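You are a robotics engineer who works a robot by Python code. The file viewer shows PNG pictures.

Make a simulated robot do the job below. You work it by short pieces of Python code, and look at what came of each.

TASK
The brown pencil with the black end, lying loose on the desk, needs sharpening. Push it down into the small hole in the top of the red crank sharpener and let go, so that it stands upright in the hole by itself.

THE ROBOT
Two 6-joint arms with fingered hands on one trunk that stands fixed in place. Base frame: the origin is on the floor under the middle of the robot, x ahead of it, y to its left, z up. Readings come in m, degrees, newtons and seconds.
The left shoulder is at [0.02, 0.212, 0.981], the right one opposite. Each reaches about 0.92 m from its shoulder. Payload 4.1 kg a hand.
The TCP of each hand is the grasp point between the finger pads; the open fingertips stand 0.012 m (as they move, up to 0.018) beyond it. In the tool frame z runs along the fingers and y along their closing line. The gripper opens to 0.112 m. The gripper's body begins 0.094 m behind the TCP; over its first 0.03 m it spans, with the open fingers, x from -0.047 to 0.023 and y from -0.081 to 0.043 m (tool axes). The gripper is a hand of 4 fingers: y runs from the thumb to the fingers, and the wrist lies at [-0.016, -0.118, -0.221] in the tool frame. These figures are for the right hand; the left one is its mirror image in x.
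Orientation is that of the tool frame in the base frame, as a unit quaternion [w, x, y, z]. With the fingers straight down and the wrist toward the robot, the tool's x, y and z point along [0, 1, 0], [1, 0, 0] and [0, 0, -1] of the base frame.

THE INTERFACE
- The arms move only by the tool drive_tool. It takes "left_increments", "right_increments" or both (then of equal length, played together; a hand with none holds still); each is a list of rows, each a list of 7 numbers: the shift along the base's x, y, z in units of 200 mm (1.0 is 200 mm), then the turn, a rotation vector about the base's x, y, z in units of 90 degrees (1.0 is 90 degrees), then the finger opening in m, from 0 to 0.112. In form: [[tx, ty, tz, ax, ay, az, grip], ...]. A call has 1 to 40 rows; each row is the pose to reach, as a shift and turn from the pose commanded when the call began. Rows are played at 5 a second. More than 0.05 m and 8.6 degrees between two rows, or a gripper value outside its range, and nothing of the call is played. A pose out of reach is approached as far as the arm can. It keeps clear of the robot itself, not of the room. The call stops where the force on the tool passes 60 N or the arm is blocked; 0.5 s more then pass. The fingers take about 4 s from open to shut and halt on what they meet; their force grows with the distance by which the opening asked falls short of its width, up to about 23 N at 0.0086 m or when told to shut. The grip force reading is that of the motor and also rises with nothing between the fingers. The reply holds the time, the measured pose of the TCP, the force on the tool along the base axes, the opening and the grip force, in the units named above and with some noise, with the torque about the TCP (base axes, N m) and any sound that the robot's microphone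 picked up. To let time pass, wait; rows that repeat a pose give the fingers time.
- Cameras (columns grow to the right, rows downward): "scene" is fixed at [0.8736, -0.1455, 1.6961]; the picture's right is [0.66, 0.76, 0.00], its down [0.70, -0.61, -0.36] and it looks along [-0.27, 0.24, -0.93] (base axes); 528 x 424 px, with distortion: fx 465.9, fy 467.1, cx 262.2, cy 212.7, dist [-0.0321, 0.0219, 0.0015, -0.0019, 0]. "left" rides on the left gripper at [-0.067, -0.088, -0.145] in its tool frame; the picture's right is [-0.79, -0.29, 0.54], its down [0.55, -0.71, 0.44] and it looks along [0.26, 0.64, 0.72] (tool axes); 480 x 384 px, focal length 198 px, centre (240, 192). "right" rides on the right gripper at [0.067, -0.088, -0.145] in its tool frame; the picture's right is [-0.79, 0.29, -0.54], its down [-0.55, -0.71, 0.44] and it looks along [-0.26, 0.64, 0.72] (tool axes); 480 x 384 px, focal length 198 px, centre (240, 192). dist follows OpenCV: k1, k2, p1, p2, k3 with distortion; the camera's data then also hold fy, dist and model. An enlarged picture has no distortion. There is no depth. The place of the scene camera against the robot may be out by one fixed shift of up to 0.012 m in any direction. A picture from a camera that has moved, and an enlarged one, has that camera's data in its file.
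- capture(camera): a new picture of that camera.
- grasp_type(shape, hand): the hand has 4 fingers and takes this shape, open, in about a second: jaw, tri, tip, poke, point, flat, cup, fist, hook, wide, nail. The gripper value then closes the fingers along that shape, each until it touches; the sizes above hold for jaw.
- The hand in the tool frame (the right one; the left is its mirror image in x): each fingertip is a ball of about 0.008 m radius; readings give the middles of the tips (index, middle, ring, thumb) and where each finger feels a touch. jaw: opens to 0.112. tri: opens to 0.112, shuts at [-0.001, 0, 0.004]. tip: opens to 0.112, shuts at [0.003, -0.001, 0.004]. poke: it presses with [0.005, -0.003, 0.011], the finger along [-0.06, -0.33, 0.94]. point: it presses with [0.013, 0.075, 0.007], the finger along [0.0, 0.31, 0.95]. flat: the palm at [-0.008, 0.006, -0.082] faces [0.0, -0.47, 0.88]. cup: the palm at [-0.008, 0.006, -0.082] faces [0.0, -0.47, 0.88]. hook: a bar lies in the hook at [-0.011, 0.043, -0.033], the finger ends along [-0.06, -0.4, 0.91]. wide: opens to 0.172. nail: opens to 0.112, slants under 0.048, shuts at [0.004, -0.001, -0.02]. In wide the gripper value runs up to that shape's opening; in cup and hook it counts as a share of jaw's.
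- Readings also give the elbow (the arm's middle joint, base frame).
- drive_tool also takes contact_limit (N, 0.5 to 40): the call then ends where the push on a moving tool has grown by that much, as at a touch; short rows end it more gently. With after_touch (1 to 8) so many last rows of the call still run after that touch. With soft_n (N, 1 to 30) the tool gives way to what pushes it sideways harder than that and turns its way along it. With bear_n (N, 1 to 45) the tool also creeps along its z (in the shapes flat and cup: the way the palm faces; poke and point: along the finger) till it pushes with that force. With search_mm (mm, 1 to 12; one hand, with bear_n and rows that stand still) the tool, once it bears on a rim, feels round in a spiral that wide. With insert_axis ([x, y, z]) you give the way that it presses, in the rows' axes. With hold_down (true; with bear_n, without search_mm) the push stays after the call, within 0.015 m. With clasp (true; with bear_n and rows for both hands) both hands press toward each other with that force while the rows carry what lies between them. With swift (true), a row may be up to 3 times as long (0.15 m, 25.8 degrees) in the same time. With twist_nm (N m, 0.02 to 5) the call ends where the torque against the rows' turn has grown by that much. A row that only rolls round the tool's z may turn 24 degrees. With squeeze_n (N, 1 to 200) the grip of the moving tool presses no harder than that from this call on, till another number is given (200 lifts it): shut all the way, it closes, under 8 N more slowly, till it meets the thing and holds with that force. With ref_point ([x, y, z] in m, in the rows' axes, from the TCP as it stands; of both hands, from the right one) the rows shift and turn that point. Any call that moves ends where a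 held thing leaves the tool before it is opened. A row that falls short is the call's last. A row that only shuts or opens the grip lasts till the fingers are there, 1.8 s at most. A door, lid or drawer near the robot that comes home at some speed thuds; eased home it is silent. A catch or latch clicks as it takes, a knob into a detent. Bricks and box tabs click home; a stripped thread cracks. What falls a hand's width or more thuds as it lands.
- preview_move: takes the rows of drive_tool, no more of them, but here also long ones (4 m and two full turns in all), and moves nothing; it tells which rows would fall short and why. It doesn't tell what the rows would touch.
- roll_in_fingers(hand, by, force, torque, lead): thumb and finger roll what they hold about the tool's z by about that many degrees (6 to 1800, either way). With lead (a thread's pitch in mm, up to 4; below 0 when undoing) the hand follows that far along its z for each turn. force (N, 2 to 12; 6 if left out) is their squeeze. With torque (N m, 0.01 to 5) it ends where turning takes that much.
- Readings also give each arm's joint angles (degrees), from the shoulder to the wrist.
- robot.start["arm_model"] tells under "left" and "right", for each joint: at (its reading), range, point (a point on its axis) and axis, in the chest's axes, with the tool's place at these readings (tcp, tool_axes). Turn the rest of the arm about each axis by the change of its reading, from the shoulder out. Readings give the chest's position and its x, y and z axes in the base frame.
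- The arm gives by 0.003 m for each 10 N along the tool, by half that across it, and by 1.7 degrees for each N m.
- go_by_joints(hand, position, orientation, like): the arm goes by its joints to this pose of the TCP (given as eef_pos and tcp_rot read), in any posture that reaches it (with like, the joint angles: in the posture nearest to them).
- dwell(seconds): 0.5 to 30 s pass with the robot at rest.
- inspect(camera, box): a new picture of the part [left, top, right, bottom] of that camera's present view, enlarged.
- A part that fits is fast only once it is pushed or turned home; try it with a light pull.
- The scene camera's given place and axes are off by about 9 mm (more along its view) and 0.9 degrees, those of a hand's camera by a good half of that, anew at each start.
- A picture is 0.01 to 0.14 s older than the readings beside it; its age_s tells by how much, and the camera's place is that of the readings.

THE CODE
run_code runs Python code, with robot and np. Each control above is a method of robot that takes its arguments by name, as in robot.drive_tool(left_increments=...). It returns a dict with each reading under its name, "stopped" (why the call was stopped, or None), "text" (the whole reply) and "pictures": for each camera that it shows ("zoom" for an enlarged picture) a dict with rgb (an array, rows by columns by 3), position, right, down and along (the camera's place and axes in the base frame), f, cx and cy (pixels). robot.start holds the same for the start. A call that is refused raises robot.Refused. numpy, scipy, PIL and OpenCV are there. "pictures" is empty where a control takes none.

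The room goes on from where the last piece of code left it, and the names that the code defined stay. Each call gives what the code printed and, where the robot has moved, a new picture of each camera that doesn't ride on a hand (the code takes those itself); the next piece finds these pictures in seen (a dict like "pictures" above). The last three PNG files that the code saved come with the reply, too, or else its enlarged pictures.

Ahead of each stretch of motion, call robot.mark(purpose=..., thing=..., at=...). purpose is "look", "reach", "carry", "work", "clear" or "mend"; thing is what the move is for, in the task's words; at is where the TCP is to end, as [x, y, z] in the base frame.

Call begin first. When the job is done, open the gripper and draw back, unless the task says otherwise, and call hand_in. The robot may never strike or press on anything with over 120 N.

Request:
begin()

```text
The code runs in /workdir/runs/start0.
time: 0.0
left_eef_pos: [0.5384, 0.2261, 1.1016]
left_tcp_rot: [0.0, 0.707, 0.707, 0.0]
left_ft_force: [0.3, -0.2, 0.3]
left_torque: [-0.02, 0.01, -0.01]
left_grip_width: 0.1118
left_finger_force: 0.1
left_shape: jaw
left_fingertips: [[-0.0121, 0.063, 0.0041], [0.0114, 0.0647, 0.0041], [0.0349, 0.064, 0.0002], [0.0008, -0.0639, 0.0022]]
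left_joint angles: [-19.3, 12.6, 0.0, 97.1, -39.9, 45.3, 34.9]
left_elbow: [0.1319, 0.2947, 1.3278]
right_eef_pos: [0.5142, -0.2043, 1.1157]
right_tcp_rot: [0.0, 0.707, 0.707, 0.0]
right_ft_force: [-0.5, -1.0, 0.0]
right_torque: [-0.01, -0.02, -0.01]
right_grip_width: 0.1117
right_finger_force: 0.0
right_shape: jaw
right_fingertips: [[0.0123, 0.0628, 0.0039], [-0.0115, 0.0638, 0.0043], [-0.0346, 0.0639, 0.0007], [0.0012, -0.0634, 0.0021]]
right_joint angles: [-23.6, 9.8, 0.0, 100.1, -41.6, 47.9, 39.4]
right_elbow: [0.1112, -0.2981, 1.3326]
chest position: [0.0002, 0.0004, 0.981]
chest axes: [[1.0, 0.0, 0.0], [0.0, 1.0, 0.0], [0.0, 0.0, 1.0]]
at 0 s; pictures: scene
```

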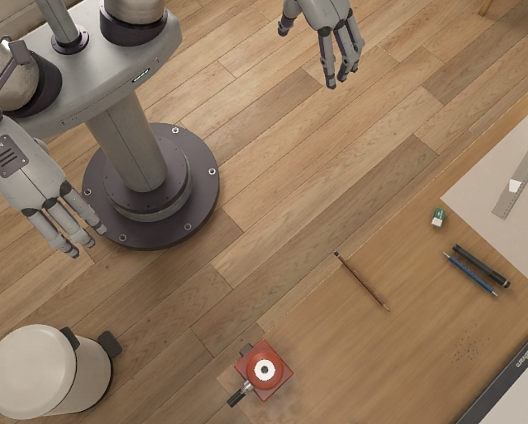

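```python
from PIL import Image
import cv2
print(robot.start.keys())
print(robot.start["arm_model"])
def save(p,name,scale=1):
    im=Image.fromarray(p['rgb'])
    if scale!=1: im=im.resize((int(im.width*scale),int(im.height*scale)),Image.LANCZOS)
    im.save(name)
s=robot.start['pictures']['scene']
print({k:v for k,v in s.items() if k!='rgb'})
z1=robot.inspect(camera='scene',box=[320,240,405,320])
z2=robot.inspect(camera='scene',box=[215,325,315,415])
for z in (z1,z2):
    print(z['text']); print({k:v for k,v in z['pictures']['zoom'].items() if k!='rgb'}, z['pictures']['zoom']['rgb'].shape)
save(z1['pictures']['zoom'],'a.png');save(z2['pictures']['zoom'],'b.png');save(s,'c.png',2)
```

```text
dict_keys(['stopped', 'text', 'time', 'left_eef_pos', 'left_tcp_rot', 'left_ft_force', 'left_torque', 'left_grip_width', 'left_finger_force', 'left_shape', 'left_fingertips', 'left_joint angles', 'left_elbow', 'right_eef_pos', 'right_tcp_rot', 'right_ft_force', 'right_torque', 'right_grip_width', 'right_finger_force', 'right_shape', 'right_fingertips', 'right_joint angles', 'right_elbow', 'chest position', 'chest axes', 'pictures', 'arm_model'])
{'left': {'at': [-19.3, 12.63, 0.0, 97.07, -39.93, 45.34, 34.92], 'range': [[-129.0, 129.0], [-84.0, 118.0], [0.0, 0.0], [2.0, 147.0], [-164.0, 164.0], [-115.0, 115.0], [-172.0, 172.0]], 'point': [[0.02, 0.1566, -0.1514], [0.02, 0.2119, 0.0], [0.043, 0.2417, 0.1051], [0.1303, 0.2975, 0.347], [0.2217, 0.2687, 0.3616], [0.42, 0.2421, 0.343], [0.4621, 0.242, 0.2871]], 'axis': [[0.0, 0.3429, 0.9394], [0.3306, 0.8866, -0.3236], [0.0, 0.0, 0.0], [0.3306, 0.8866, -0.3236], [-0.8885, 0.408, 0.21], [0.4578, 0.8198, 0.344], [-0.602, 0.001, 0.7985]], 'slides': [False, False, False, False, False, False, False], 'tcp': [0.5382, 0.2254, 0.1217], 'tool_axes':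 [[0.0008, 1.0, -0.0006], [1.0, -0.0008, 0.0002], [0.0002, -0.0007, -1.0]]}, 'right': {'at': [-23.61, 9.83, 0.0, 100.09, -41.56, 47.87, 39.38], 'range': [[-129.0, 129.0], [-84.0, 118.0], [0.0, 0.0], [2.0, 147.0], [-164.0, 164.0], [-115.0, 115.0], [-172.0, 172.0]], 'point': [[0.02, -0.1566, -0.1514], [0.02, -0.2119, 0.0], [0.0375, -0.2425, 0.106], [0.111, -0.2982, 0.3523], [0.1998, -0.263, 0.369], [0.396, -0.2215, 0.3564], [0.4381, -0.2215, 0.3005]], 'axis': [[0.0, 0.3429, -0.9394], [-0.4005, 0.8607, 0.3142], [0.0, 0.0, 0.0], [-0.4005, 0.8607, 0.3142], [0.8615, 0.4705, -0.1908], [-0.5068, 0.7729, -0.3818], [0.6018, 0.0, -0.7987]], 'slides': [False, False, False, False, False, False, False], 'tcp': [0.5142, -0.205, 0.1351], 'tool_axes': [[-0.0001, 1.0, -0.0001], [1.0, 0.0001, 0.0], [0.0, 0.0, -1.0]]}}
{'position': array([ 0.8736, -0.1455,  1.6961]), 'right': array([0.6556, 0.7551, 0.    ]), 'down': array([ 0.7037, -0.611 , -0.3625]), 'along': array([-0.2737,  0.2377, -0.932 ]), 'f': 465.9, 'cx': 262.2, 'cy': 212.7, 'fy': 467.1, 'dist': array([-0.0321,  0.0219,  0.0015, -0.0019,  0.    ]), 'model': 'radial', 'age_s': 0.08}
5.30 times; it has an f, cx and cy of its own
{'position': array([ 0.8736, -0.1455,  1.6961]), 'right': array([0.6556, 0.7551, 0.    ]), 'down': array([ 0.7037, -0.611 , -0.3625]), 'along': array([-0.2737,  0.2377, -0.932 ]), 'f': 2468.1, 'cx': -269.7, 'cy': -144.4, 'age_s': 0.08} (425, 528, 3)
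4.69 times; it has an f, cx and cy of its own
{'position': array([ 0.8736, -0.1455,  1.6961]), 'right': array([0.6556, 0.7551, 0.    ]), 'down': array([ 0.7037, -0.611 , -0.3625]), 'along': array([-0.2737,  0.2377, -0.932 ]), 'f': 2187.3, 'cx': 249.7, 'cy': -526.4, 'age_s': 0.08} (425, 528, 3)
at 0 s; pictures: a.png, b.png, c.png
```

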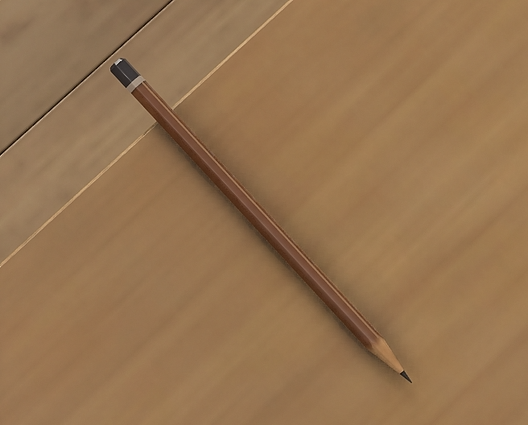

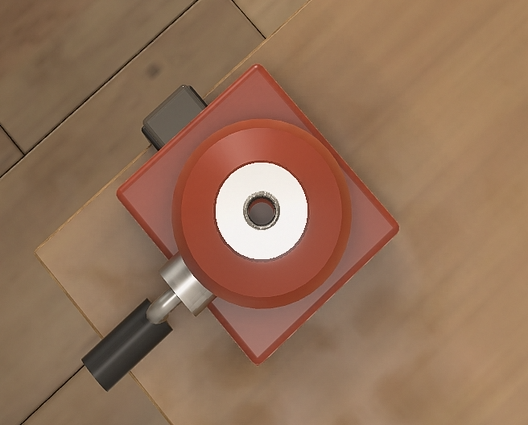

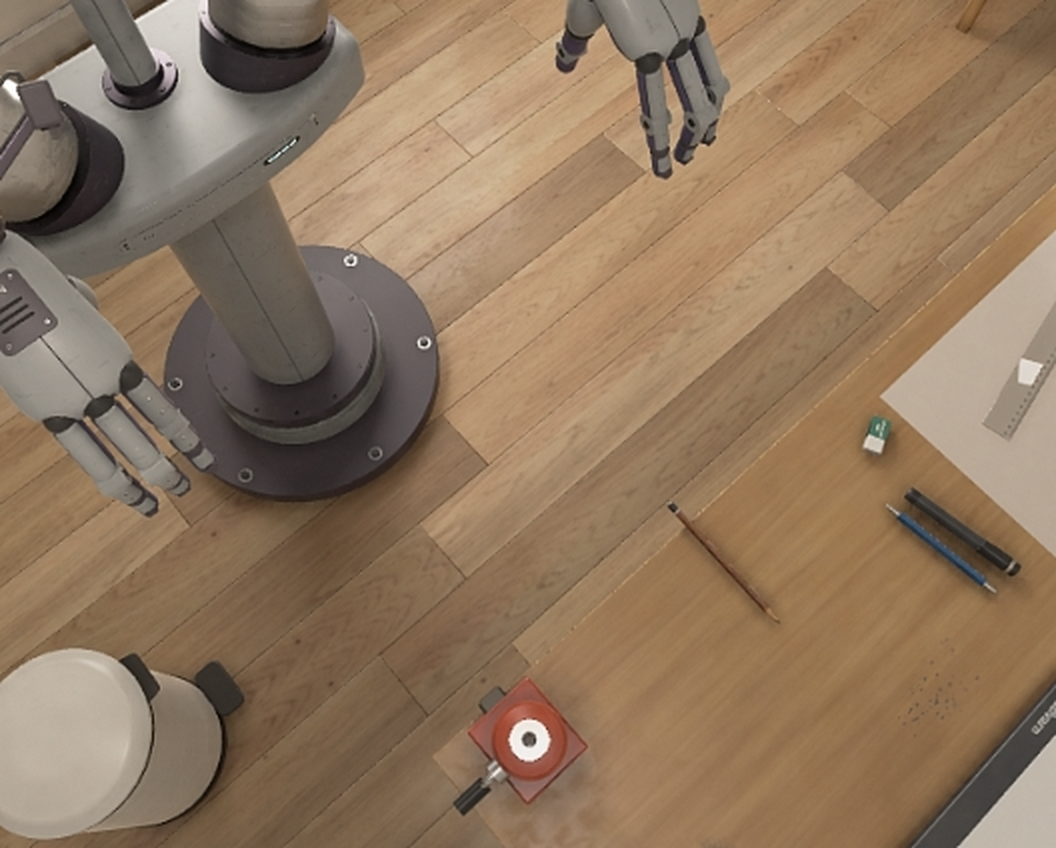

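```python
L=robot.capture(camera='left')['pictures']['left'];R=robot.capture(camera='right')['pictures']['right']
for p in (L,R): print({k:v for k,v in p.items() if k!='rgb'})
save(L,'a.png',2);save(R,'b.png',2)
def ray(p,u,v):
    fx=p['f'];fy=p.get('fy',fx)
    if 'dist' in p and p['dist'] is not None:
        K=np.array([[fx,0,p['cx']],[0,fy,p['cy']],[0,0,1]])
        x,y=cv2.undistortPoints(np.array([[[u,v]]],float),K,np.array(p['dist'],float))[0,0]
    else: x=(u-p['cx'])/fx;y=(v-p['cy'])/fy
    d=np.array(p['right'])*x+np.array(p['down'])*y+np.array(p['along'])
    return np.array(p['position']),d/np.linalg.norm(d)
def onz(p,u,v,z):
    o,d=ray(p,u,v);return o+d*(z-o[2])/d[2]
def proj(p,X):
    r=np.array(X)-p['position'];z=r@p['along']
    x=r@p['right']/z;y=r@p['down']/z
    if 'dist' in p:
        k1,k2,p1,p2,k3=p['dist'];r2=x*x+y*y;a=1+k1*r2+k2*r2*r2+k3*r2**3
        x,y=x*a+2*p1*x*y+p2*(r2+2*x*x),y*a+p1*(r2+2*y*y)+2*p2*x*y
    return np.array([p['cx']+p['f']*x,p['cy']+p.get('fy',p['f'])*y])
def tri(rays):
    A=np.zeros((3,3));b=np.zeros(3)
    for o,d in rays:
        M=np.eye(3)-np.outer(d,d);A+=M;b+=M@o
    X=np.linalg.solve(A,b)
    return X,[np.linalg.norm(np.cross(X-o,d)) for o,d in rays]
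Z1=z1['pictures']['zoom'];Z2=z2['pictures']['zoom']
np.set_printoptions(precision=4,suppress=True)
for z in (0.7,0.75,0.8,0.85):
    a=onz(Z1,116,64,z);b=onz(Z1,412,383,z)
    print(z,a,b,np.linalg.norm(a-b),onz(Z2,261,210,z+0.1))
```

```text
{'position': array([0.4504, 0.1584, 1.2457]), 'right': array([-0.2863, -0.793 , -0.5378]), 'down': array([-0.7094,  0.5527, -0.4374]), 'along': array([ 0.644 ,  0.2563, -0.7208]), 'f': 197.9, 'cx': 240.0, 'cy': 192.0, 'age_s': 0.046}
{'position': array([ 0.4253, -0.139 ,  1.2621]), 'right': array([ 0.2875, -0.7926,  0.5377]), 'down': array([-0.7104, -0.553 , -0.4354]), 'along': array([ 0.6424, -0.2569, -0.7221]), 'f': 197.9, 'cx': 240.0, 'cy': 192.0, 'age_s': 0.035}
0.7 [0.7579 0.1692 0.7   ] [0.9306 0.166  0.7   ] 0.17273446657124703 [ 0.8452 -0.115   0.8   ]
0.75 [0.7637 0.1534 0.75  ] [0.9277 0.1504 0.75  ] 0.1640639281428137 [ 0.8468 -0.1167  0.85  ]
0.8 [0.7695 0.1376 0.8   ] [0.9249 0.1347 0.8   ] 0.1553933897143805 [ 0.8484 -0.1184  0.9   ]
0.85 [0.7753 0.1218 0.85  ] [0.922  0.1191 0.85  ] 0.14672285128594717 [ 0.85   -0.1201  0.95  ]
at 0 s; pictures: a.png, b.png
```

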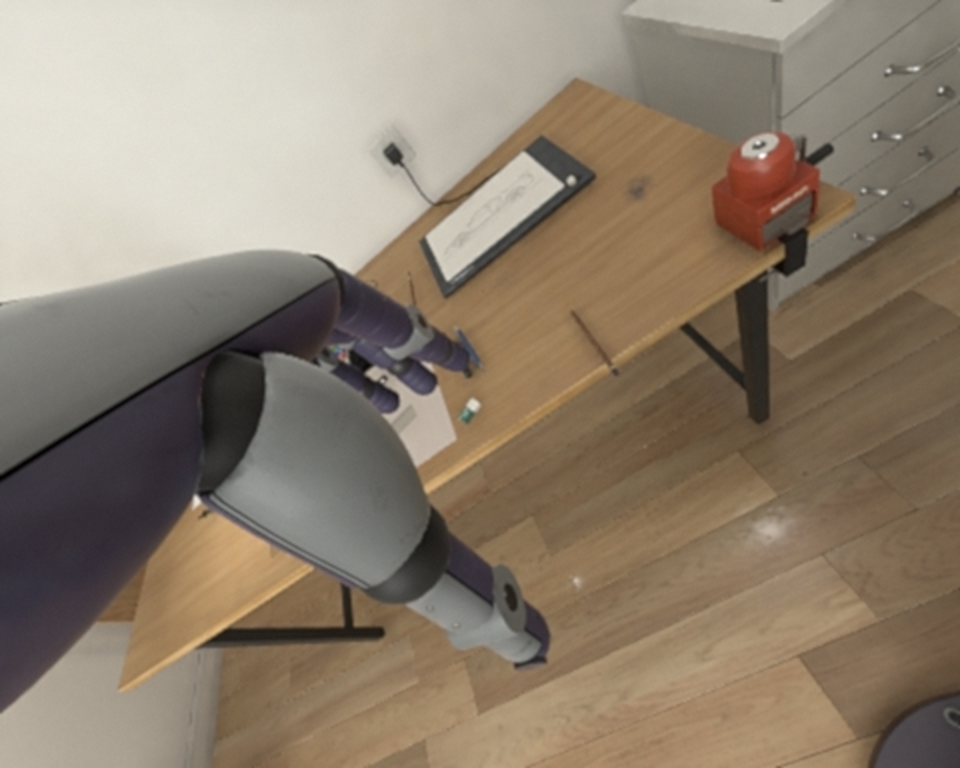

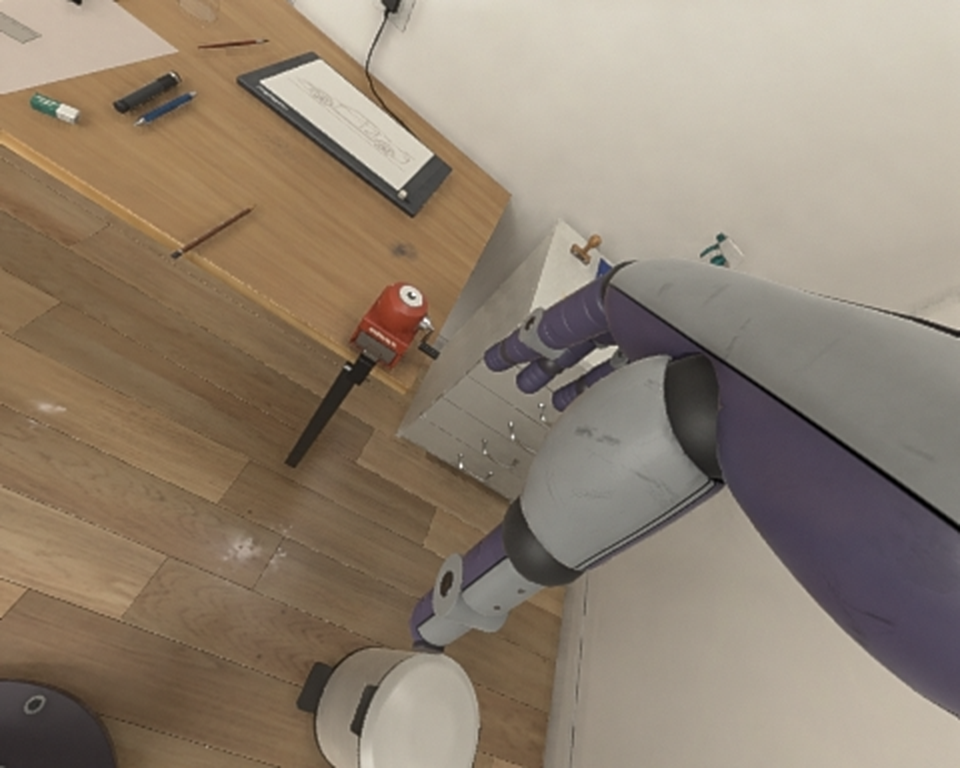

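```python
def zoom(cam,box):
    return robot.inspect(camera=cam,box=[int(b) for b in box])['pictures']['zoom']
LP=zoom('left',[265,145,330,197]);RP=zoom('right',[75,90,140,142])
LS=zoom('left',[345,55,445,135]);RS=zoom('right',[160,130,240,194])
def cat(ps,name):
    Image.fromarray(np.hstack([p['rgb'] for p in ps])).save(name)
for p in (LP,RP,LS,RS): print(p['rgb'].shape,p['f'],p['cx'],p['cy'])
cat([LP,RP],'a.png');cat([LS,RS],'b.png')
RO=zoom('right',[85,0,150,52]);save(RO,'c.png')
```

```text
(384, 480, 3) 1461.3 -184.6 347.1
(384, 480, 3) 1461.3 1218.5 753.2
(384, 480, 3) 949.8 -504.0 657.6
(384, 480, 3) 1187.3 480.0 372.0
at 0 s; pictures: a.png, b.png, c.png
```

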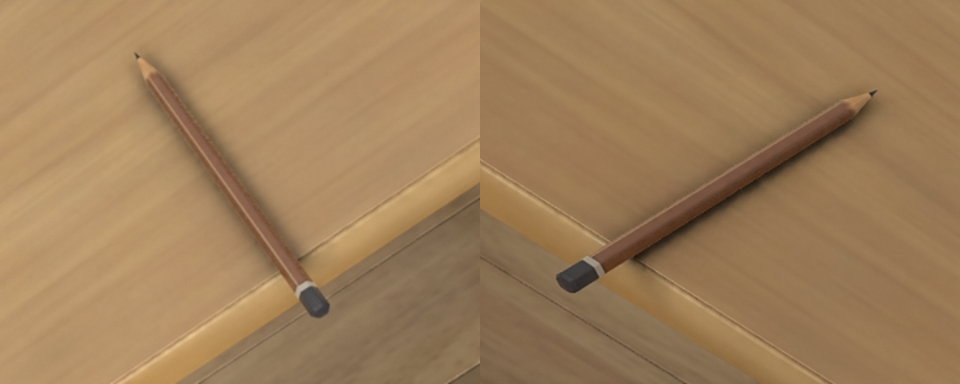

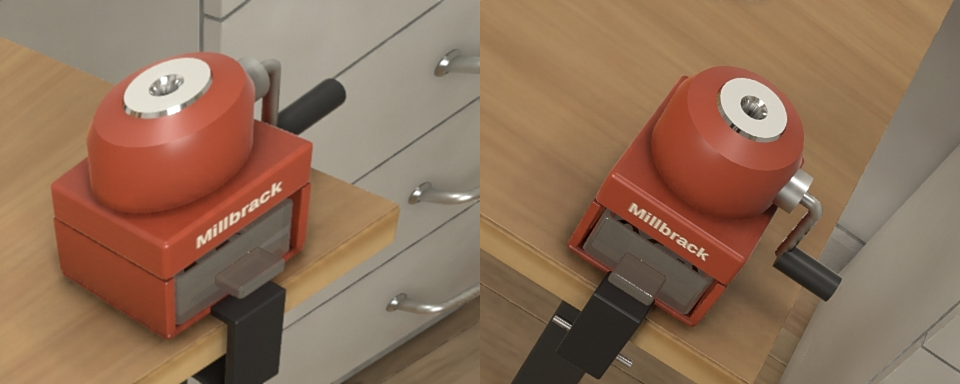

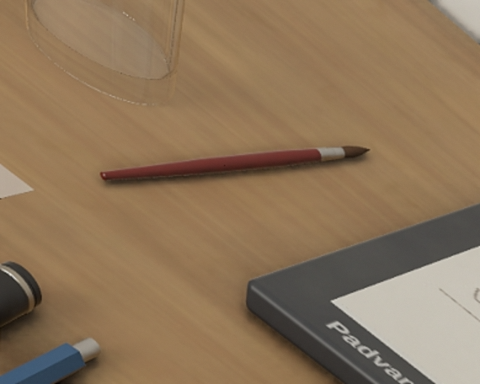

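```python
pts={'tip':[(Z1,412,383),(LP,135,52),(RP,397,90)],
'end':[(Z1,116,64),(LP,319,309),(RP,85,284)],
'hole':[(Z2,261.5,210),(LS,167,85),(RS,273.5,107.5)],
'corner':[(Z2,36,250),(LS,399,207)],
}
for k,v in pts.items():
    rs=[ray(*a) for a in v]
    print(k,tri(rs))
    if len(rs)==3:
        for i,j in((0,1),(0,2),(1,2)): print('   ',i,j,tri([rs[i],rs[j]]))
```

```text
tip (array([0.9281, 0.1418, 0.7488]), [np.float64(0.00859760518982166), np.float64(0.002862671134259271), np.float64(0.006950980151030014)])
    0 1 (array([0.9257, 0.1437, 0.7568]), [np.float64(0.004622433616259899), np.float64(0.00462243361625983)])
    0 2 (array([0.9296, 0.1449, 0.7433]), [np.float64(0.0074159803452355615), np.float64(0.007415980345235731)])
    1 2 (array([0.9351, 0.1391, 0.7407]), [np.float64(0.0023138566250092943), np.float64(0.0023138566250094405)])
end (array([0.7634, 0.1447, 0.7462]), [np.float64(0.009464080852769492), np.float64(0.004066826949028803), np.float64(0.00659920865195171)])
    0 1 (array([0.7622, 0.1461, 0.7559]), [np.float64(0.005645811604955064), np.float64(0.005645811604954919)])
    0 2 (array([0.7645, 0.1498, 0.7379]), [np.float64(0.007340736543262312), np.float64(0.007340736543262259)])
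    1 2 (array([0.7657, 0.1408, 0.741 ]), [np.float64(0.0023301933094203196), np.float64(0.002330193309420275)])
hole (array([ 0.8452, -0.1282,  0.864 ]), [np.float64(0.011339107957157228), np.float64(0.003150691518145931), np.float64(0.008983498294660814)])
    0 1 (array([ 0.8439, -0.1222,  0.8705]), [np.float64(0.006210676239358823), np.float64(0.006210676239359073)])
    0 2 (array([ 0.8469, -0.1268,  0.859 ]), [np.float64(0.009911160058119336), np.float64(0.009911160058119348)])
    1 2 (array([ 0.8517, -0.1367,  0.8566]), [np.float64(0.0019636023736959722), np.float64(0.0019636023736957792)])
corner (array([ 0.7913, -0.1974,  0.7585]), [np.float64(0.006790988204804918), np.float64(0.00679098820480499)])
at 0 s; pictures: none, as the robot has not moved
```

```python
from scipy.spatial.transform import Rotation as Rot, Slerp
from scipy.optimize import least_squares
CH=np.array(robot.start['chest position'])
def fk(hand,q,allp=False):
    m=robot.start['arm_model'][hand]
    Rm=np.eye(3);t=np.zeros(3);P=[]
    for i in range(7):
        ax=np.array(m['axis'][i]);p=np.array(m['point'][i])
        P.append(Rm@p+t+CH)
        if np.linalg.norm(ax)<0.5: continue
        Ri=Rot.from_rotvec(ax/np.linalg.norm(ax)*np.radians(q[i]-m['at'][i])).as_matrix()
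        t=Rm@(p-Ri@p)+t;Rm=Rm@Ri
    pos=Rm@np.array(m['tcp'])+t+CH;Rt=Rm@np.array(m['tool_axes']).T
    return (pos,Rt,P) if allp else (pos,Rt)
idx=[0,1,3,4,5,6]
def ik(hand,pos,Rt,q0):
    m=robot.start['arm_model'][hand];rg=np.array(m['range'])[idx].copy();rg[2,0]=21
    def f(x):
        q=np.zeros(7);q[idx]=x;p,Rr=fk(hand,q)
        return np.r_[(p-pos),0.25*Rot.from_matrix(Rr@Rt.T).as_rotvec()]
    r=least_squares(f,np.clip(np.array(q0,float)[idx],rg[:,0]+.01,rg[:,1]-.01),bounds=(rg[:,0],rg[:,1]),x_scale=50,xtol=1e-10,ftol=1e-12,gtol=1e-12)
    q=np.zeros(7);q[idx]=r.x
    return q,np.linalg.norm(r.fun)
q0=robot.start['right_joint angles']
SH=np.array([0.02,-0.2119,0])+CH
p_,R_,P_=fk('right',q0,True);WR=R_.T@(P_[5]-p_);print(WR)
pin=np.array([0.003,-0.001,0.004])
def Rpick(a,roll):
    a=np.radians(a);z=np.array([np.cos(a),0,-np.sin(a)]);y=np.array([0,1.,0])
    return Rot.from_euler('x',roll,degrees=True).as_matrix()@np.c_[np.cross(y,z),y,z]
def Rins(a,yaw):
    return Rot.from_euler('z',yaw,degrees=True).as_matrix()@Rot.from_euler('y',90,degrees=True).as_matrix()@Rpick(a,0)
G=np.array([0.777,0.141,0.744]);H=np.array([0.85,-0.134,0.86])
for a in (38,40,42,44,46,48,50):
    out=[]
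    for roll in (0,10,20):
        Rr=Rpick(a,roll);out.append(np.linalg.norm(G+Rr@(WR-pin)-SH))
    o2=[]
    for h in (0.162,0.11):
        o2.append(min((np.linalg.norm(H+[0,0,h]+Rins(a,y)@(WR-pin)-SH),y) for y in range(-180,-100,2)))
    print(a,np.array(out),np.array(o2).ravel())
Rr=Rpick(45,15);qp,e=ik('right',G-Rr@pin,Rr,q0);print(qp,e)
Rr=Rins(45,-150);qi,e=ik('right',H+[0,0,.162]-Rr@pin,Rr,q0);print(qi,e)
```

```text
[-0.0165 -0.1182 -0.2213]
38 [0.6418 0.6364 0.6349] [   0.6723 -138.        0.6582 -138.    ]
40 [0.6461 0.6403 0.6383] [   0.6663 -138.        0.6525 -138.    ]
42 [0.6507 0.6444 0.6421] [   0.6604 -140.        0.6469 -140.    ]
44 [0.6556 0.6489 0.6462] [   0.6545 -140.        0.6414 -140.    ]
46 [0.6607 0.6536 0.6505] [   0.6488 -140.        0.636  -140.    ]
48 [0.6661 0.6586 0.6552] [   0.6431 -142.        0.6308 -142.    ]
50 [0.6716 0.6638 0.6601] [   0.6376 -142.        0.6257 -142.    ]
[-15.4619  85.7918   0.      53.8177 -71.4528 -23.577  -12.126 ] 4.4146441924714485e-16
[-15.3639  60.7132   0.      49.4894 -72.2275  40.0189 127.5836] 9.570020474077418e-15
at 0 s; pictures: none, as the robot has not moved
```

```python
from PIL import ImageDraw
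def pose(r,h):
    q=r[h+'_tcp_rot'];return np.array(r[h+'_eef_pos']),Rot.from_quat([q[1],q[2],q[3],q[0]]).as_matrix()
def tips(r,h):
    p,Rr=pose(r,h);return np.array(r[h+'_fingertips'])@Rr.T+p
def over(p,balls=(),pts=(),sc=1):
    im=Image.fromarray(p['rgb']);im=im.resize((int(im.width*sc),int(im.height*sc)),Image.LANCZOS);d=ImageDraw.Draw(im)
    for X in balls:
        v=X-p['position'];v/=np.linalg.norm(v);e1=np.cross(v,[0.3,0.2,1]);e1/=np.linalg.norm(e1);e2=np.cross(v,e1)
        pp=[tuple(proj(p,X+0.008*(np.cos(t)*e1+np.sin(t)*e2))*sc) for t in np.linspace(0,2*np.pi,40)]
        d.line(pp,fill=(0,255,0))
    for X in pts:
        u,v=proj(p,X)*sc;d.line([u-4,v,u+4,v],fill=(0,255,255));d.line([u,v-4,u,v+4],fill=(0,255,255))
    return {'rgb':np.array(im)}
st=robot.start
SL=zoom('scene',[270,10,380,98]);SR=zoom('scene',[30,195,118,266])
cat([over(SL,tips(st,'left')),over(SR,tips(st,'right'))],'a.png')
LF=zoom('left',[170,155,250,219]);RF=zoom('right',[230,155,310,219])
cat([over(LF,tips(st,'left')),over(RF,tips(st,'right'))],'b.png')
LT=zoom('left',[220,280,300,344]);RT=zoom('right',[180,275,260,339])
cat([over(LT,tips(st,'left')),over(RT,tips(st,'right'))],'c.png')
```

```text
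at 0 s; pictures: a.png, b.png, c.png
```

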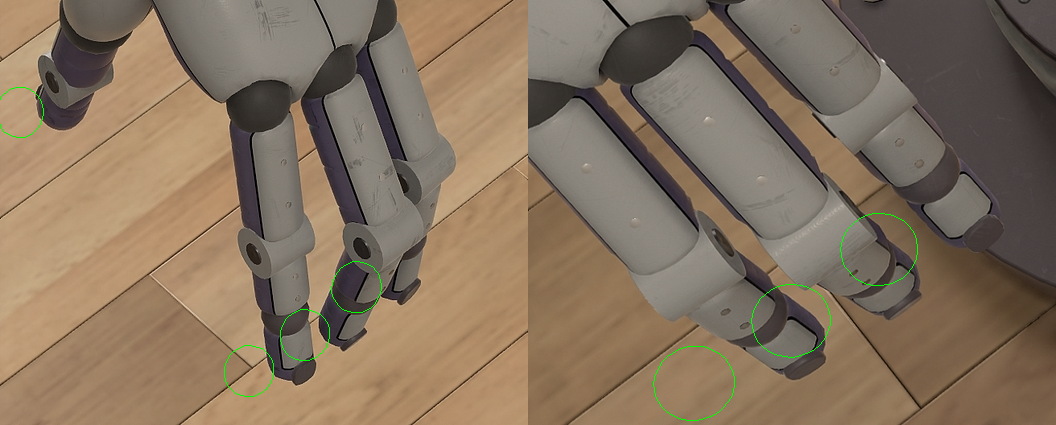

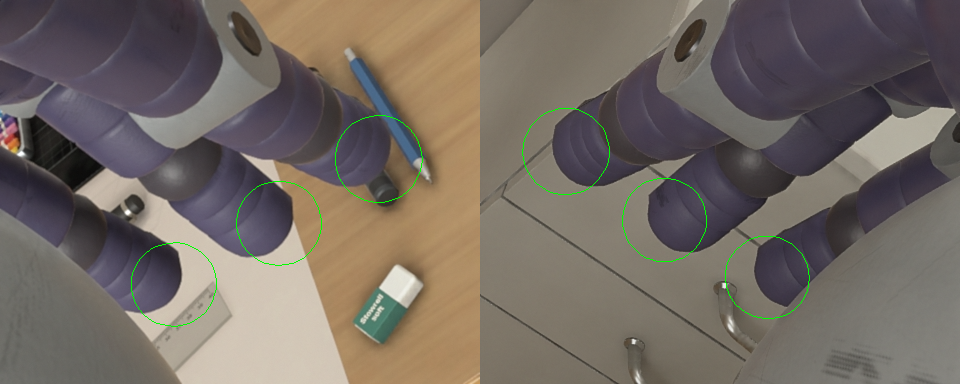

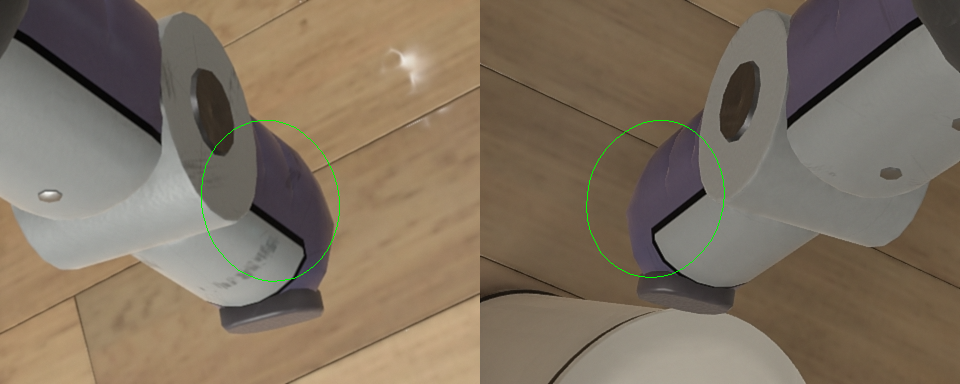

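```python
def zc(cam,u,v,w=80):
    h=w*0.8
    W,Hh=(528,424) if cam=='scene' else (480,384)
    l=min(max(0,u-w/2),W-w);t=min(max(0,v-h/2),Hh-h)
    return zoom(cam,[l,t,l+w,t+h])
def grid(ps,name,n=2):
    h=max(p['rgb'].shape[0] for p in ps);w=max(p['rgb'].shape[1] for p in ps)
    rows=(len(ps)+n-1)//n;A=np.zeros((rows*h,n*w,3),np.uint8)
    for i,p in enumerate(ps):
        a=p['rgb'];A[(i//n)*h:(i//n)*h+a.shape[0],(i%n)*w:(i%n)*w+a.shape[1]]=a
    Image.fromarray(A).save(name)
S3=zc('scene',468,248,130);S4=zc('scene',175,185,150)
R3=zc('right',58,45,100);R4=zc('right',30,352,80);L4=zc('left',460,360,80)
L5=zc('left',275,68,90);R5=zc('right',240,105,90);L6=zc('left',205,112,110);R6=zc('right',160,30,110)
grid([S3,R3],'a.png');grid([S4,R4,L4],'b.png',3);grid([L5,R5,L6,R6],'c.png')
```

```text
at 0 s; pictures: a.png, b.png, c.png
```

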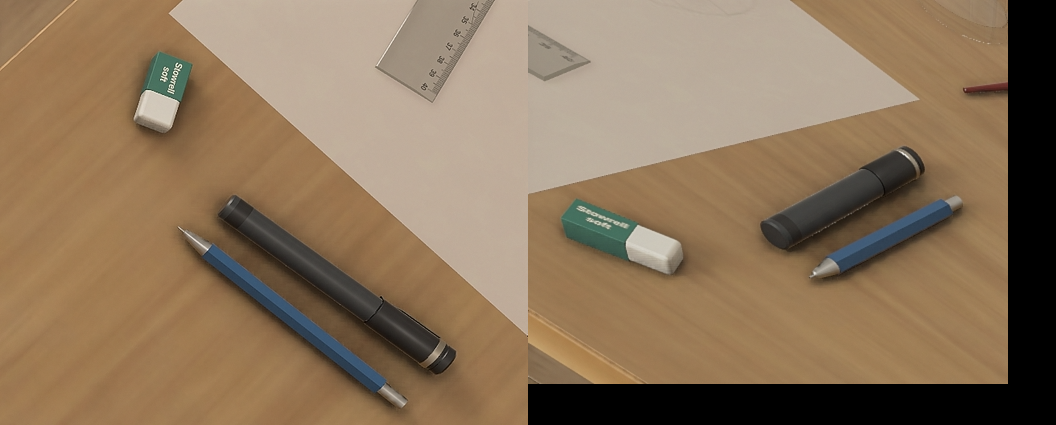

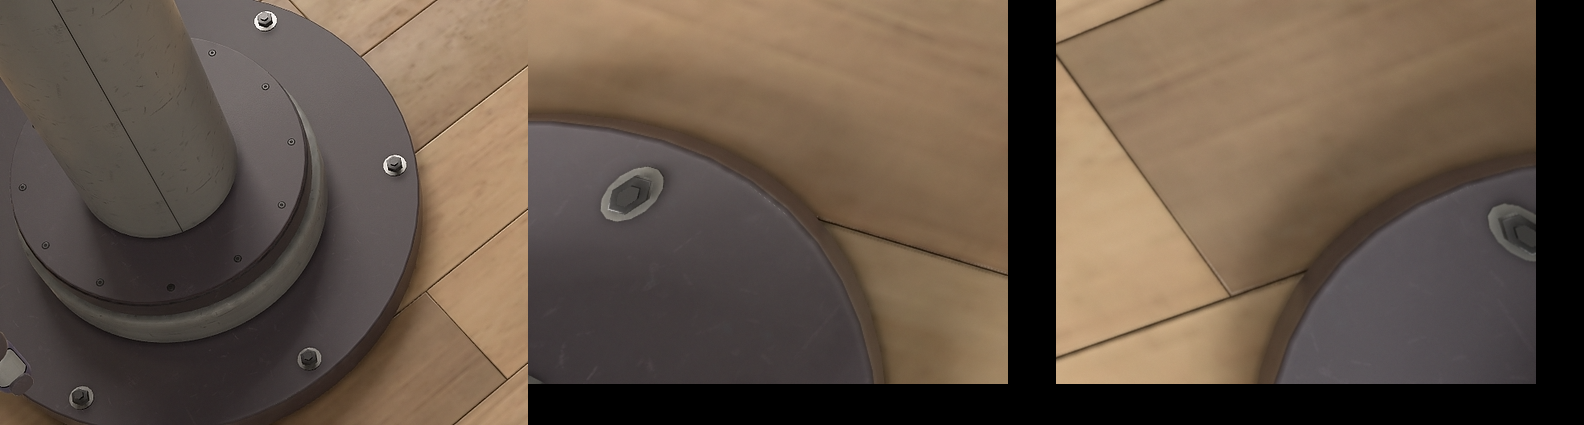

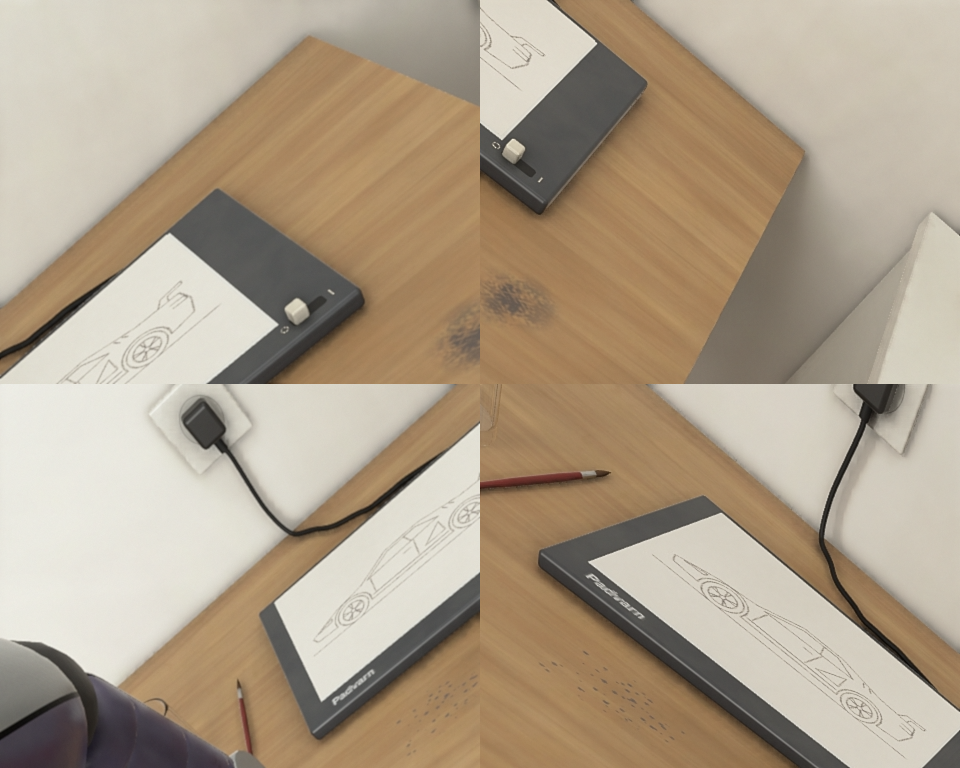

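```python
for p in (s,Z1,Z2,SL,SR,S3,S4): p['cam']='scene'
for p in (L,LP,LS,LF,LT,L4,L5,L6): p['cam']='left'
for p in (R,RP,RS,RF,RT,R3,R4,R5,R6,RO): p['cam']='right'
def zoom(cam,box):
    p=robot.inspect(camera=cam,box=[int(b) for b in box])['pictures']['zoom'];p['cam']=cam;return p
def cap(cam):
    p=robot.capture(camera=cam)['pictures'][cam];p['cam']=cam;return p
CAL={c:np.zeros(6) for c in ('scene','left','right')}
def cor(p,cal=None):
    c=(cal or CAL)[p['cam']];M=np.c_[p['right'],p['down'],p['along']]
    M2=M@Rot.from_rotvec(c[3:]).as_matrix();q=dict(p)
    q['position']=p['position']+M@c[:3];q['right'],q['down'],q['along']=M2.T
    return q
print([onz(S4,*uv,0.03) for uv in((266,21),(395,166),(309,359),(81,398))],onz(R4,104,194,0.03),onz(L4,466,233,.03))
print(onz(S4,427,291,0),onz(S4,507,378,0),onz(L4,175,296,0))
obs={'tip':[(Z1,412,383),(LP,135,52),(RP,397,90)],
'end':[(Z1,116,64),(LP,319,309),(RP,85,284)],
'hole':[(Z2,261.5,210),(LS,167,85),(RS,273.5,107.5)],
'corner':[(Z2,36,250),(LS,399,207)],
'bluetip':[(S3,179,227),(R3,282,279),(LF,430,182)],
'blueend':[(S3,404,404),(R3,432,201),(LF,348,49)],
'ruler':[(S3,433,102),(R3,63,62)],
'bolt':[(S4,309,359),(R4,104,194),(L4,466,233)],
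'pap1':[(L5,170,233),(R5,117,42)],
'pap2':[(L5,279,325),(R5,20,140)],
'pap3':[(L6,274,602-384),(R6,242,513-384)],
'pap4':[(L6,322,702-384),(R6,109,563-384)],
'brush':[(L6,239,678-384),(R6,131,473-384)],
'far':[(L5,310,36),(R5,325,152)],
}
tl,tr=tips(st,'left'),tips(st,'right')
known=[(SL,61,108,tl[3],.002),(SL,290,360,tl[0],.002),(SL,341,325,tl[1],.002),(SL,402,280,tl[2],.002),
(SR,265,340,tr[2],.002),(SR,359,280,tr[1],.002),(SR,440,217,tr[0],.002)]
def BA(obs,known,extra=None,verbose=True):
    names=list(obs);X0=[tri([ray(cor(a[0]),a[1],a[2]) for a in obs[n]])[0] for n in names]
    def unp(x): return {c:x[6*i:6*i+6] for i,c in enumerate(('scene','left','right'))},dict(zip(names,x[18:].reshape(-1,3)))
    def f(x):
        cal,X=unp(x);r=[]
        for c,k in(('scene',1),('left',.55),('right',.55)):
            r+=list(cal[c]/(k*np.array([.007,.007,.011,.01,.01,.01])))
        for n in names:
            for p,u,v in obs[n]:
                sg=np.hypot(1.5,p['f']*0.0005/np.linalg.norm(X0[names.index(n)]-p['position']))
                r+=list((proj(cor(p,cal),X[n])-[u,v])/sg)
        for p,u,v,P,sg in known:
            r+=list((proj(cor(p,cal),P)-[u,v])/(sg*p['f']/np.linalg.norm(P-p['position'])))
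        if extra: r+=list(extra(cal,X))
        return np.array(r)
    r=least_squares(f,np.r_[np.concatenate([CAL[c] for c in('scene','left','right')]),np.ravel(X0)],x_scale=.01)
    cal,X=unp(r.x);sd=np.sqrt(np.diag(np.linalg.inv(r.jac.T@r.jac)));cs,Xs=unp(sd)
    if verbose:
        print('chi2',2*r.cost,len(r.fun)-len(r.x),'max',np.abs(r.fun).max())
        for c in cal: print(c,cal[c],cs[c])
        for n in X: print(n,X[n],Xs[n])
    return cal,X
def extra(cal,X):
    return [(X['tip'][2]-X['end'][2])/.0005,(X['corner'][2]-X['far'][2])/.001,(X['tip'][2]-.0037-X['corner'][2])/.001]+[(X['pap1'][2]-X[k][2])/.0005 for k in('pap2','pap3','pap4')]
cal,X=BA(obs,known,extra)
CAL=cal
B=np.array([onz(cor(S4),*uv,X['bolt'][2]) for uv in((266,21),(395,166),(309,359),(81,398))]);print(B,np.linalg.norm(B[:,:2],axis=1))
```

```text
[array([-0.1254,  0.2481,  0.03  ]), array([0.1216, 0.2441, 0.03  ]), array([0.2416, 0.0287, 0.03  ]), array([ 0.1166, -0.1828,  0.03  ])] [ 0.237  -0.0019  0.03  ] [ 0.2417 -0.0028  0.03  ]
[0.2527 0.1808 0.    ] [0.3899 0.1821 0.    ] [0.2472 0.1534 0.    ]
chi2 14.304736221720054 46 max 1.44628573504822
scene [-0.0083  0.0038 -0.0159 -0.0045 -0.0087 -0.0031] [0.0025 0.0027 0.0023 0.0037 0.0033 0.0026]
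left [ 0.0036 -0.0009  0.0049  0.001   0.0051  0.0004] [0.002  0.0029 0.0017 0.0028 0.0033 0.0031]
right [-0.0004 -0.0006  0.0031  0.0024  0.0002  0.0022] [0.0021 0.0024 0.0021 0.0028 0.0032 0.0032]
tip [0.9269 0.1342 0.7489] [0.0021 0.002  0.0049]
end [0.7611 0.1363 0.749 ] [0.0017 0.0019 0.0049]
hole [ 0.8472 -0.1361  0.8602] [0.0017 0.0014 0.0042]
corner [ 0.7942 -0.2146  0.7451] [0.002  0.0017 0.0049]
bluetip [0.9114 0.3122 0.7486] [0.0022 0.0028 0.0051]
blueend [1.0501 0.3273 0.7508] [0.0027 0.0031 0.0053]
ruler [0.9545 0.4737 0.7458] [0.0025 0.004  0.0056]
bolt [ 0.2481 -0.0035  0.0641] [0.0054 0.0032 0.0142]
pap1 [1.3924 0.0093 0.7614] [0.0067 0.0026 0.0055]
pap2 [1.1786 0.0053 0.7614] [0.0048 0.0021 0.0055]
pap3 [1.3886 0.3075 0.7613] [0.0067 0.0039 0.0055]
pap4 [1.1742 0.3027 0.7613] [0.0048 0.0035 0.0055]
brush [1.3298 0.3854 0.7501] [0.009  0.0053 0.0068]
far [ 1.5343 -0.2005  0.745 ] [0.0078 0.0031 0.0051]
[[-0.1146  0.211   0.0641]
 [ 0.1292  0.2083  0.0641]
 [ 0.2483 -0.0032  0.0641]
 [ 0.1253 -0.2128  0.0641]] [0.2401 0.2452 0.2483 0.247 ]
at 0 s; pictures: none, as the robot has not moved
```

```python
obs['floor']=[(S4,427,291),(L4,175,296)]
def extra2(cal,X):
    r=extra(cal,X)+[X['floor'][2]/.001,X['bolt'][1]/.001]
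    c=cor(S4,cal)
    for ang,uv in((120,(266,21)),(60,(395,166)),(-60,(81,398))):
        P=Rot.from_euler('z',ang,degrees=True).apply(X['bolt']);r+=list((proj(c,P)-uv)/1.5)
    return r
cal,X=BA(obs,known,extra2);CAL=cal
zd=X['corner'][2]
print('edge',onz(cor(Z1),0,266,zd),onz(cor(Z1),157,123,zd),onz(cor(Z1),293,0,zd))
A1=zc('scene',340,258,30);A2=zc('scene',264.5,369.5,30);A3=zc('scene',385,305,30)
print(A1['f'],A2['f'])
grid([A1,A2,A3],'a.png',3)
```

```text
chi2 19.352363133667936 55 max 1.4736003874683583
scene [-0.0083  0.0037 -0.0162 -0.0046 -0.0082 -0.0044] [0.0014 0.0017 0.0021 0.0021 0.0014 0.0023]
left [0.0038 0.0004 0.0051 0.0003 0.0035 0.0024] [0.0019 0.0024 0.0017 0.0023 0.0028 0.0018]
right [-0.0011  0.0007  0.0033  0.0027 -0.001   0.0027] [0.002  0.0021 0.0021 0.0022 0.0028 0.0016]
tip [0.9276 0.136  0.7459] [0.0017 0.0016 0.0028]
end [0.7612 0.138  0.746 ] [0.0013 0.0013 0.0028]
hole [ 0.8476 -0.1356  0.8572] [0.0014 0.0012 0.0026]
corner [ 0.7945 -0.2142  0.7417] [0.0015 0.0013 0.0028]
bluetip [0.9117 0.3143 0.7464] [0.0018 0.002  0.0032]
blueend [1.0508 0.3294 0.7486] [0.0022 0.0023 0.0032]
ruler [0.9547 0.4762 0.7437] [0.0021 0.0028 0.0034]
bolt [ 0.2449 -0.0011  0.052 ] [0.0011 0.0007 0.0058]
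pap1 [1.3937 0.0105 0.7588] [0.006  0.0024 0.0035]
pap2 [1.1794 0.0065 0.7588] [0.0043 0.002  0.0035]
pap3 [1.3909 0.3097 0.7588] [0.0062 0.0034 0.0035]
pap4 [1.1758 0.305  0.7587] [0.0044 0.0029 0.0035]
brush [1.3312 0.3877 0.7481] [0.0087 0.0048 0.0053]
far [ 1.5365 -0.2     0.7417] [0.0067 0.0029 0.0029]
floor [0.247  0.1518 0.0001] [0.0023 0.0013 0.001 ]
edge [0.7904 0.0471 0.7417] [0.789  0.1345 0.7417] [0.788  0.213  0.7417]
7224.6 7224.6
at 0 s; pictures: a.png
```

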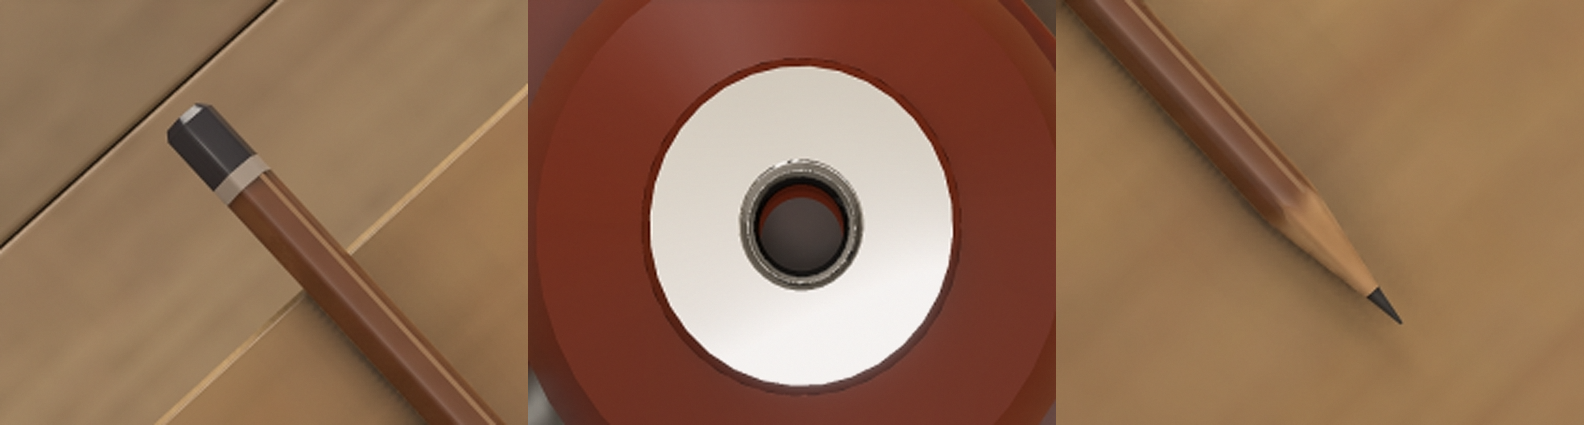

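```python
PE,PT,HO=X['end'].copy(),X['tip'].copy(),X['hole'].copy()
pd=(PT-PE);pd[2]=0;PL=np.linalg.norm(pd);pd/=PL
G=PE+0.015*pd
Rg=Rot.from_euler('z',np.arctan2(pd[1],pd[0])).as_matrix()@Rpick(47,15)
robot.mark(purpose='reach',thing='brown pencil with the black end',at=[float(v) for v in G-Rg@pin])
r=robot.grasp_type(shape='tip',hand='right');print(r['text'])
Rc=cap('right');Image.fromarray(over(cor(Rc),tips(r,'right'),sc=2)['rgb']).save('a.png')
def rows_to(p0,R0,way,g0,step=0.03,ang=6.0):
    rows=[];pp,RR,gg=p0,R0,g0
    for p1,R1,g1 in way:
        dr=Rot.from_matrix(R1@RR.T).as_rotvec()
        n=max(1,int(np.ceil(max(np.linalg.norm(p1-pp)/step,np.degrees(np.linalg.norm(dr))/ang))))
        for t in np.arange(1,n+1)/n:
            rows.append(mkrow(p0,R0,pp+(p1-pp)*t,Rot.from_rotvec(dr*t).as_matrix()@RR,gg+(g1-gg)*t))
        pp,RR,gg=p1,R1,g1
    return rows
def mkrow(p0,R0,p,Rr,g):
    return [float(v) for v in np.r_[(p-p0)/0.2,Rot.from_matrix(Rr@R0.T).as_rotvec()/(np.pi/2),g]]
p0,R0=pose(r,'right')
pre=G-Rg@pin-0.04*Rg[:,2]
rows=rows_to(p0,R0,[(pre,Rg,.03),(G-Rg@pin,Rg,.03)],.112)
print(len(rows),robot.preview_move(right_increments=rows)['text'])
q=r['right_joint angles']
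for w in rows:
    q,e=ik('right',p0+0.2*np.array(w[:3]),Rot.from_rotvec(np.array(w[3:6])*np.pi/2).as_matrix()@R0,q);print(q.round(0),round(e,4))
```

```text
time: 0.9
left_eef_pos: [0.5384, 0.2261, 1.1016]
left_tcp_rot: [0.0, 0.707, 0.707, 0.0]
left_ft_force: [-0.7, -0.2, -0.5]
left_torque: [-0.02, -0.03, -0.01]
left_grip_width: 0.1118
left_finger_force: 0.0
left_shape: jaw
left_fingertips: [[-0.0121, 0.063, 0.0041], [0.0114, 0.0647, 0.0041], [0.0349, 0.064, 0.0002], [0.0008, -0.0639, 0.0022]]
left_joint angles: [-19.3, 12.6, 0.0, 97.1, -39.9, 45.3, 34.9]
left_elbow: [0.1319, 0.2947, 1.3278]
right_eef_pos: [0.5142, -0.2043, 1.1157]
right_tcp_rot: [0.0, 0.707, 0.707, 0.0]
right_ft_force: [0.3, -1.1, 0.9]
right_torque: [0.01, -0.02, 0.0]
right_grip_width: 0.112
right_finger_force: 0.0
right_shape: tip
right_fingertips: [[0.0123, 0.0628, 0.0039], [-0.0106, -0.0146, -0.0339], [-0.027, -0.0182, -0.0386], [0.0012, -0.0634, 0.0021]]
right_joint angles: [-23.6, 9.8, 0.0, 100.1, -41.6, 47.9, 39.4]
right_elbow: [0.1112, -0.2981, 1.3326]
chest position: [0.0002, 0.0004, 0.981]
chest axes: [[1.0, 0.0, 0.0], [0.0, 1.0, 0.0], [0.0, 0.0, 1.0]]
20 right hand would fall short: row 9, 10, 11, 12, 13, 14, 15, 16, 17, 18, 19, 20 (row 9: joint 4 at its end (1 is at the shoulder); short by 0.01 m and 3.0 degrees; another posture of the arm reaches the last pose)
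right fingertips at the last pose, as now bent (base frame): [[0.77, 0.201, 0.757], [0.761, 0.114, 0.778], [0.769, 0.107, 0.791], [0.776, 0.075, 0.733]]
[-24.  11.   0. 104. -46.  41.  41.] 0.0
[-23.  13.   0. 108. -52.  34.  43.] 0.0
[-22.  15.   0. 111. -60.  28.  48.] 0.0
[-20.  17.   0. 114. -73.  21.  56.] 0.0
[-18.  20.   0. 116. -91.  16.  69.] 0.0
[ -14.   23.    0.  115. -114.   12.   86.] 0.0
[ -12.   27.    0.  112. -138.   10.  103.] 0.0
[ -10.   32.    0.  107. -161.    8.  120.] 0.0
[ -11.   36.    0.  104. -164.    9.  119.] 0.0093
[ -12.   40.    0.  101. -164.   10.  116.] 0.0196
[ -13.   44.    0.   97. -164.    9.  112.] 0.0297
[ -14.   49.    0.   92. -164.    9.  109.] 0.0394
[ -15.   54.    0.   87. -164.    7.  105.] 0.0486
[ -16.   58.    0.   80. -164.    4.  101.] 0.0572
[ -16.   64.    0.   72. -164.    0.   96.] 0.065
[-20.  66.   0.  82. -38. -22. -33.] 0.0
[-19.  71.   0.  76. -48. -23. -28.] 0.0
[-17.  76.   0.  69. -60. -24. -22.] 0.0
[-16.  80.   0.  62. -67. -23. -15.] 0.0
[-15.  85.   0.  53. -77. -23.  -6.] 0.0
at 1 s; pictures: scene, a.png
```

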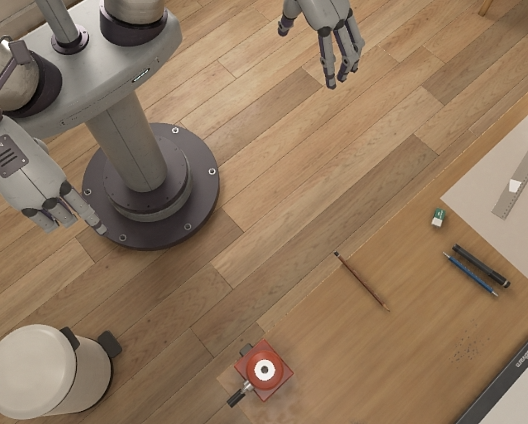

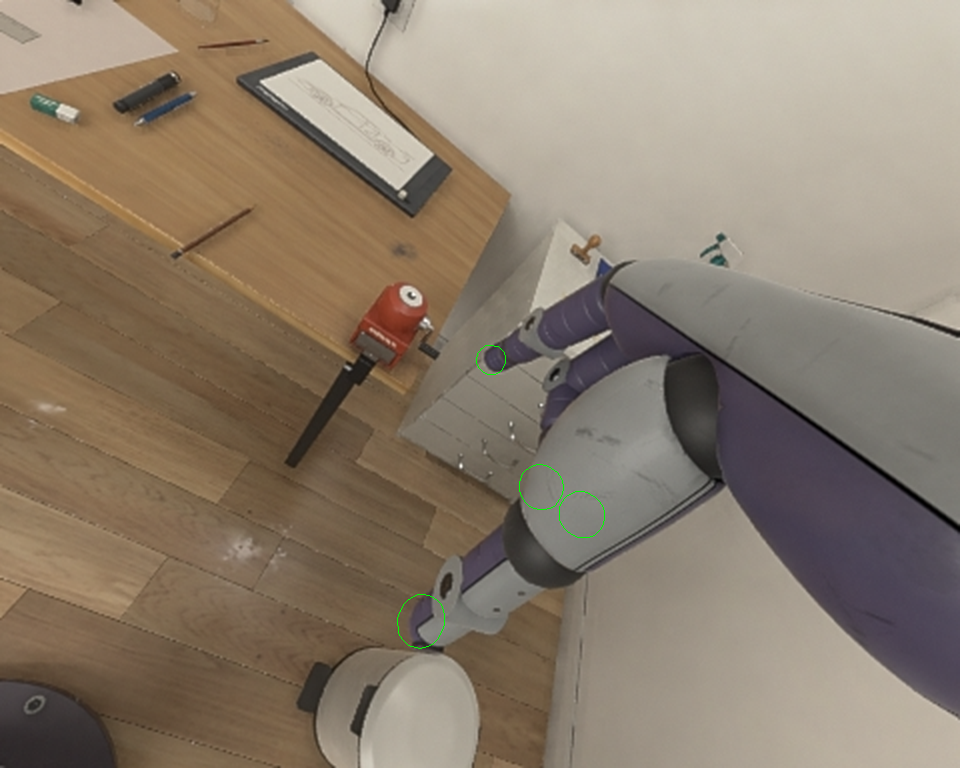

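```python
qs,_=ik('right',p0,R0,r['right_joint angles'])
pre=G-Rg@pin-0.035*Rg[:,2]
qe,e=ik('right',pre,Rg,[-17,76,0,69,-60,-24,-22]);print(qe,e)
def smooth(n):
    t=np.arange(1,n+1)/n;return 0.45*t+0.55*(3*t*t-2*t**3)
rows=[]
for t in smooth(20):
    p,Rr=fk('right',qs+(qe-qs)*t);rows.append(mkrow(p0,R0,p,Rr,.112+(.028-.112)*t));print(p,end=' ')
a=np.array(rows);print(np.linalg.norm(np.diff(a[:,:3],axis=0),axis=1).max()*.2,np.linalg.norm(np.diff(a[:,3:6],axis=0),axis=1).max()*90)
pv=robot.preview_move(right_increments=rows+[mkrow(p0,R0,G-Rg@pin,Rg,.028)]);print(pv['text'],pv.keys())
```

```text
[-17.0945  77.2156   0.      67.1565 -61.7288 -23.7728 -20.2836] 4.972364597257632e-16
[ 0.5271 -0.1969  1.1115] [ 0.5434 -0.1872  1.1056] [ 0.5623 -0.1753  1.0978] [ 0.5832 -0.1614  1.088 ] [ 0.6054 -0.1455  1.076 ] [ 0.6282 -0.1278  1.0616] [ 0.6508 -0.1086  1.045 ] [ 0.6725 -0.0881  1.0261] [ 0.6926 -0.0665  1.0053] [ 0.7105 -0.0443  0.9827] [ 0.7259 -0.0218  0.9589] [0.7384 0.0006 0.9343] [0.7479 0.0225 0.9094] [0.7544 0.0435 0.885 ] [0.7582 0.0632 0.8614] [0.7595 0.0812 0.8394] [0.7589 0.0972 0.8193] [0.757  0.111  0.8018] [0.7544 0.1224 0.7872] [0.7517 0.1311 0.7758] 0.03640864183525738 6.055556184427895
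every row is in reach
right fingertips at the last pose, as now bent (base frame): [[0.77, 0.201, 0.757], [0.761, 0.114, 0.778], [0.769, 0.107, 0.791], [0.776, 0.075, 0.733]] dict_keys(['stopped', 'text', 'every row is in reach', 'right fingertips at the last pose, as now bent (base frame)', 'pictures'])
at 1 s; pictures: scene
```

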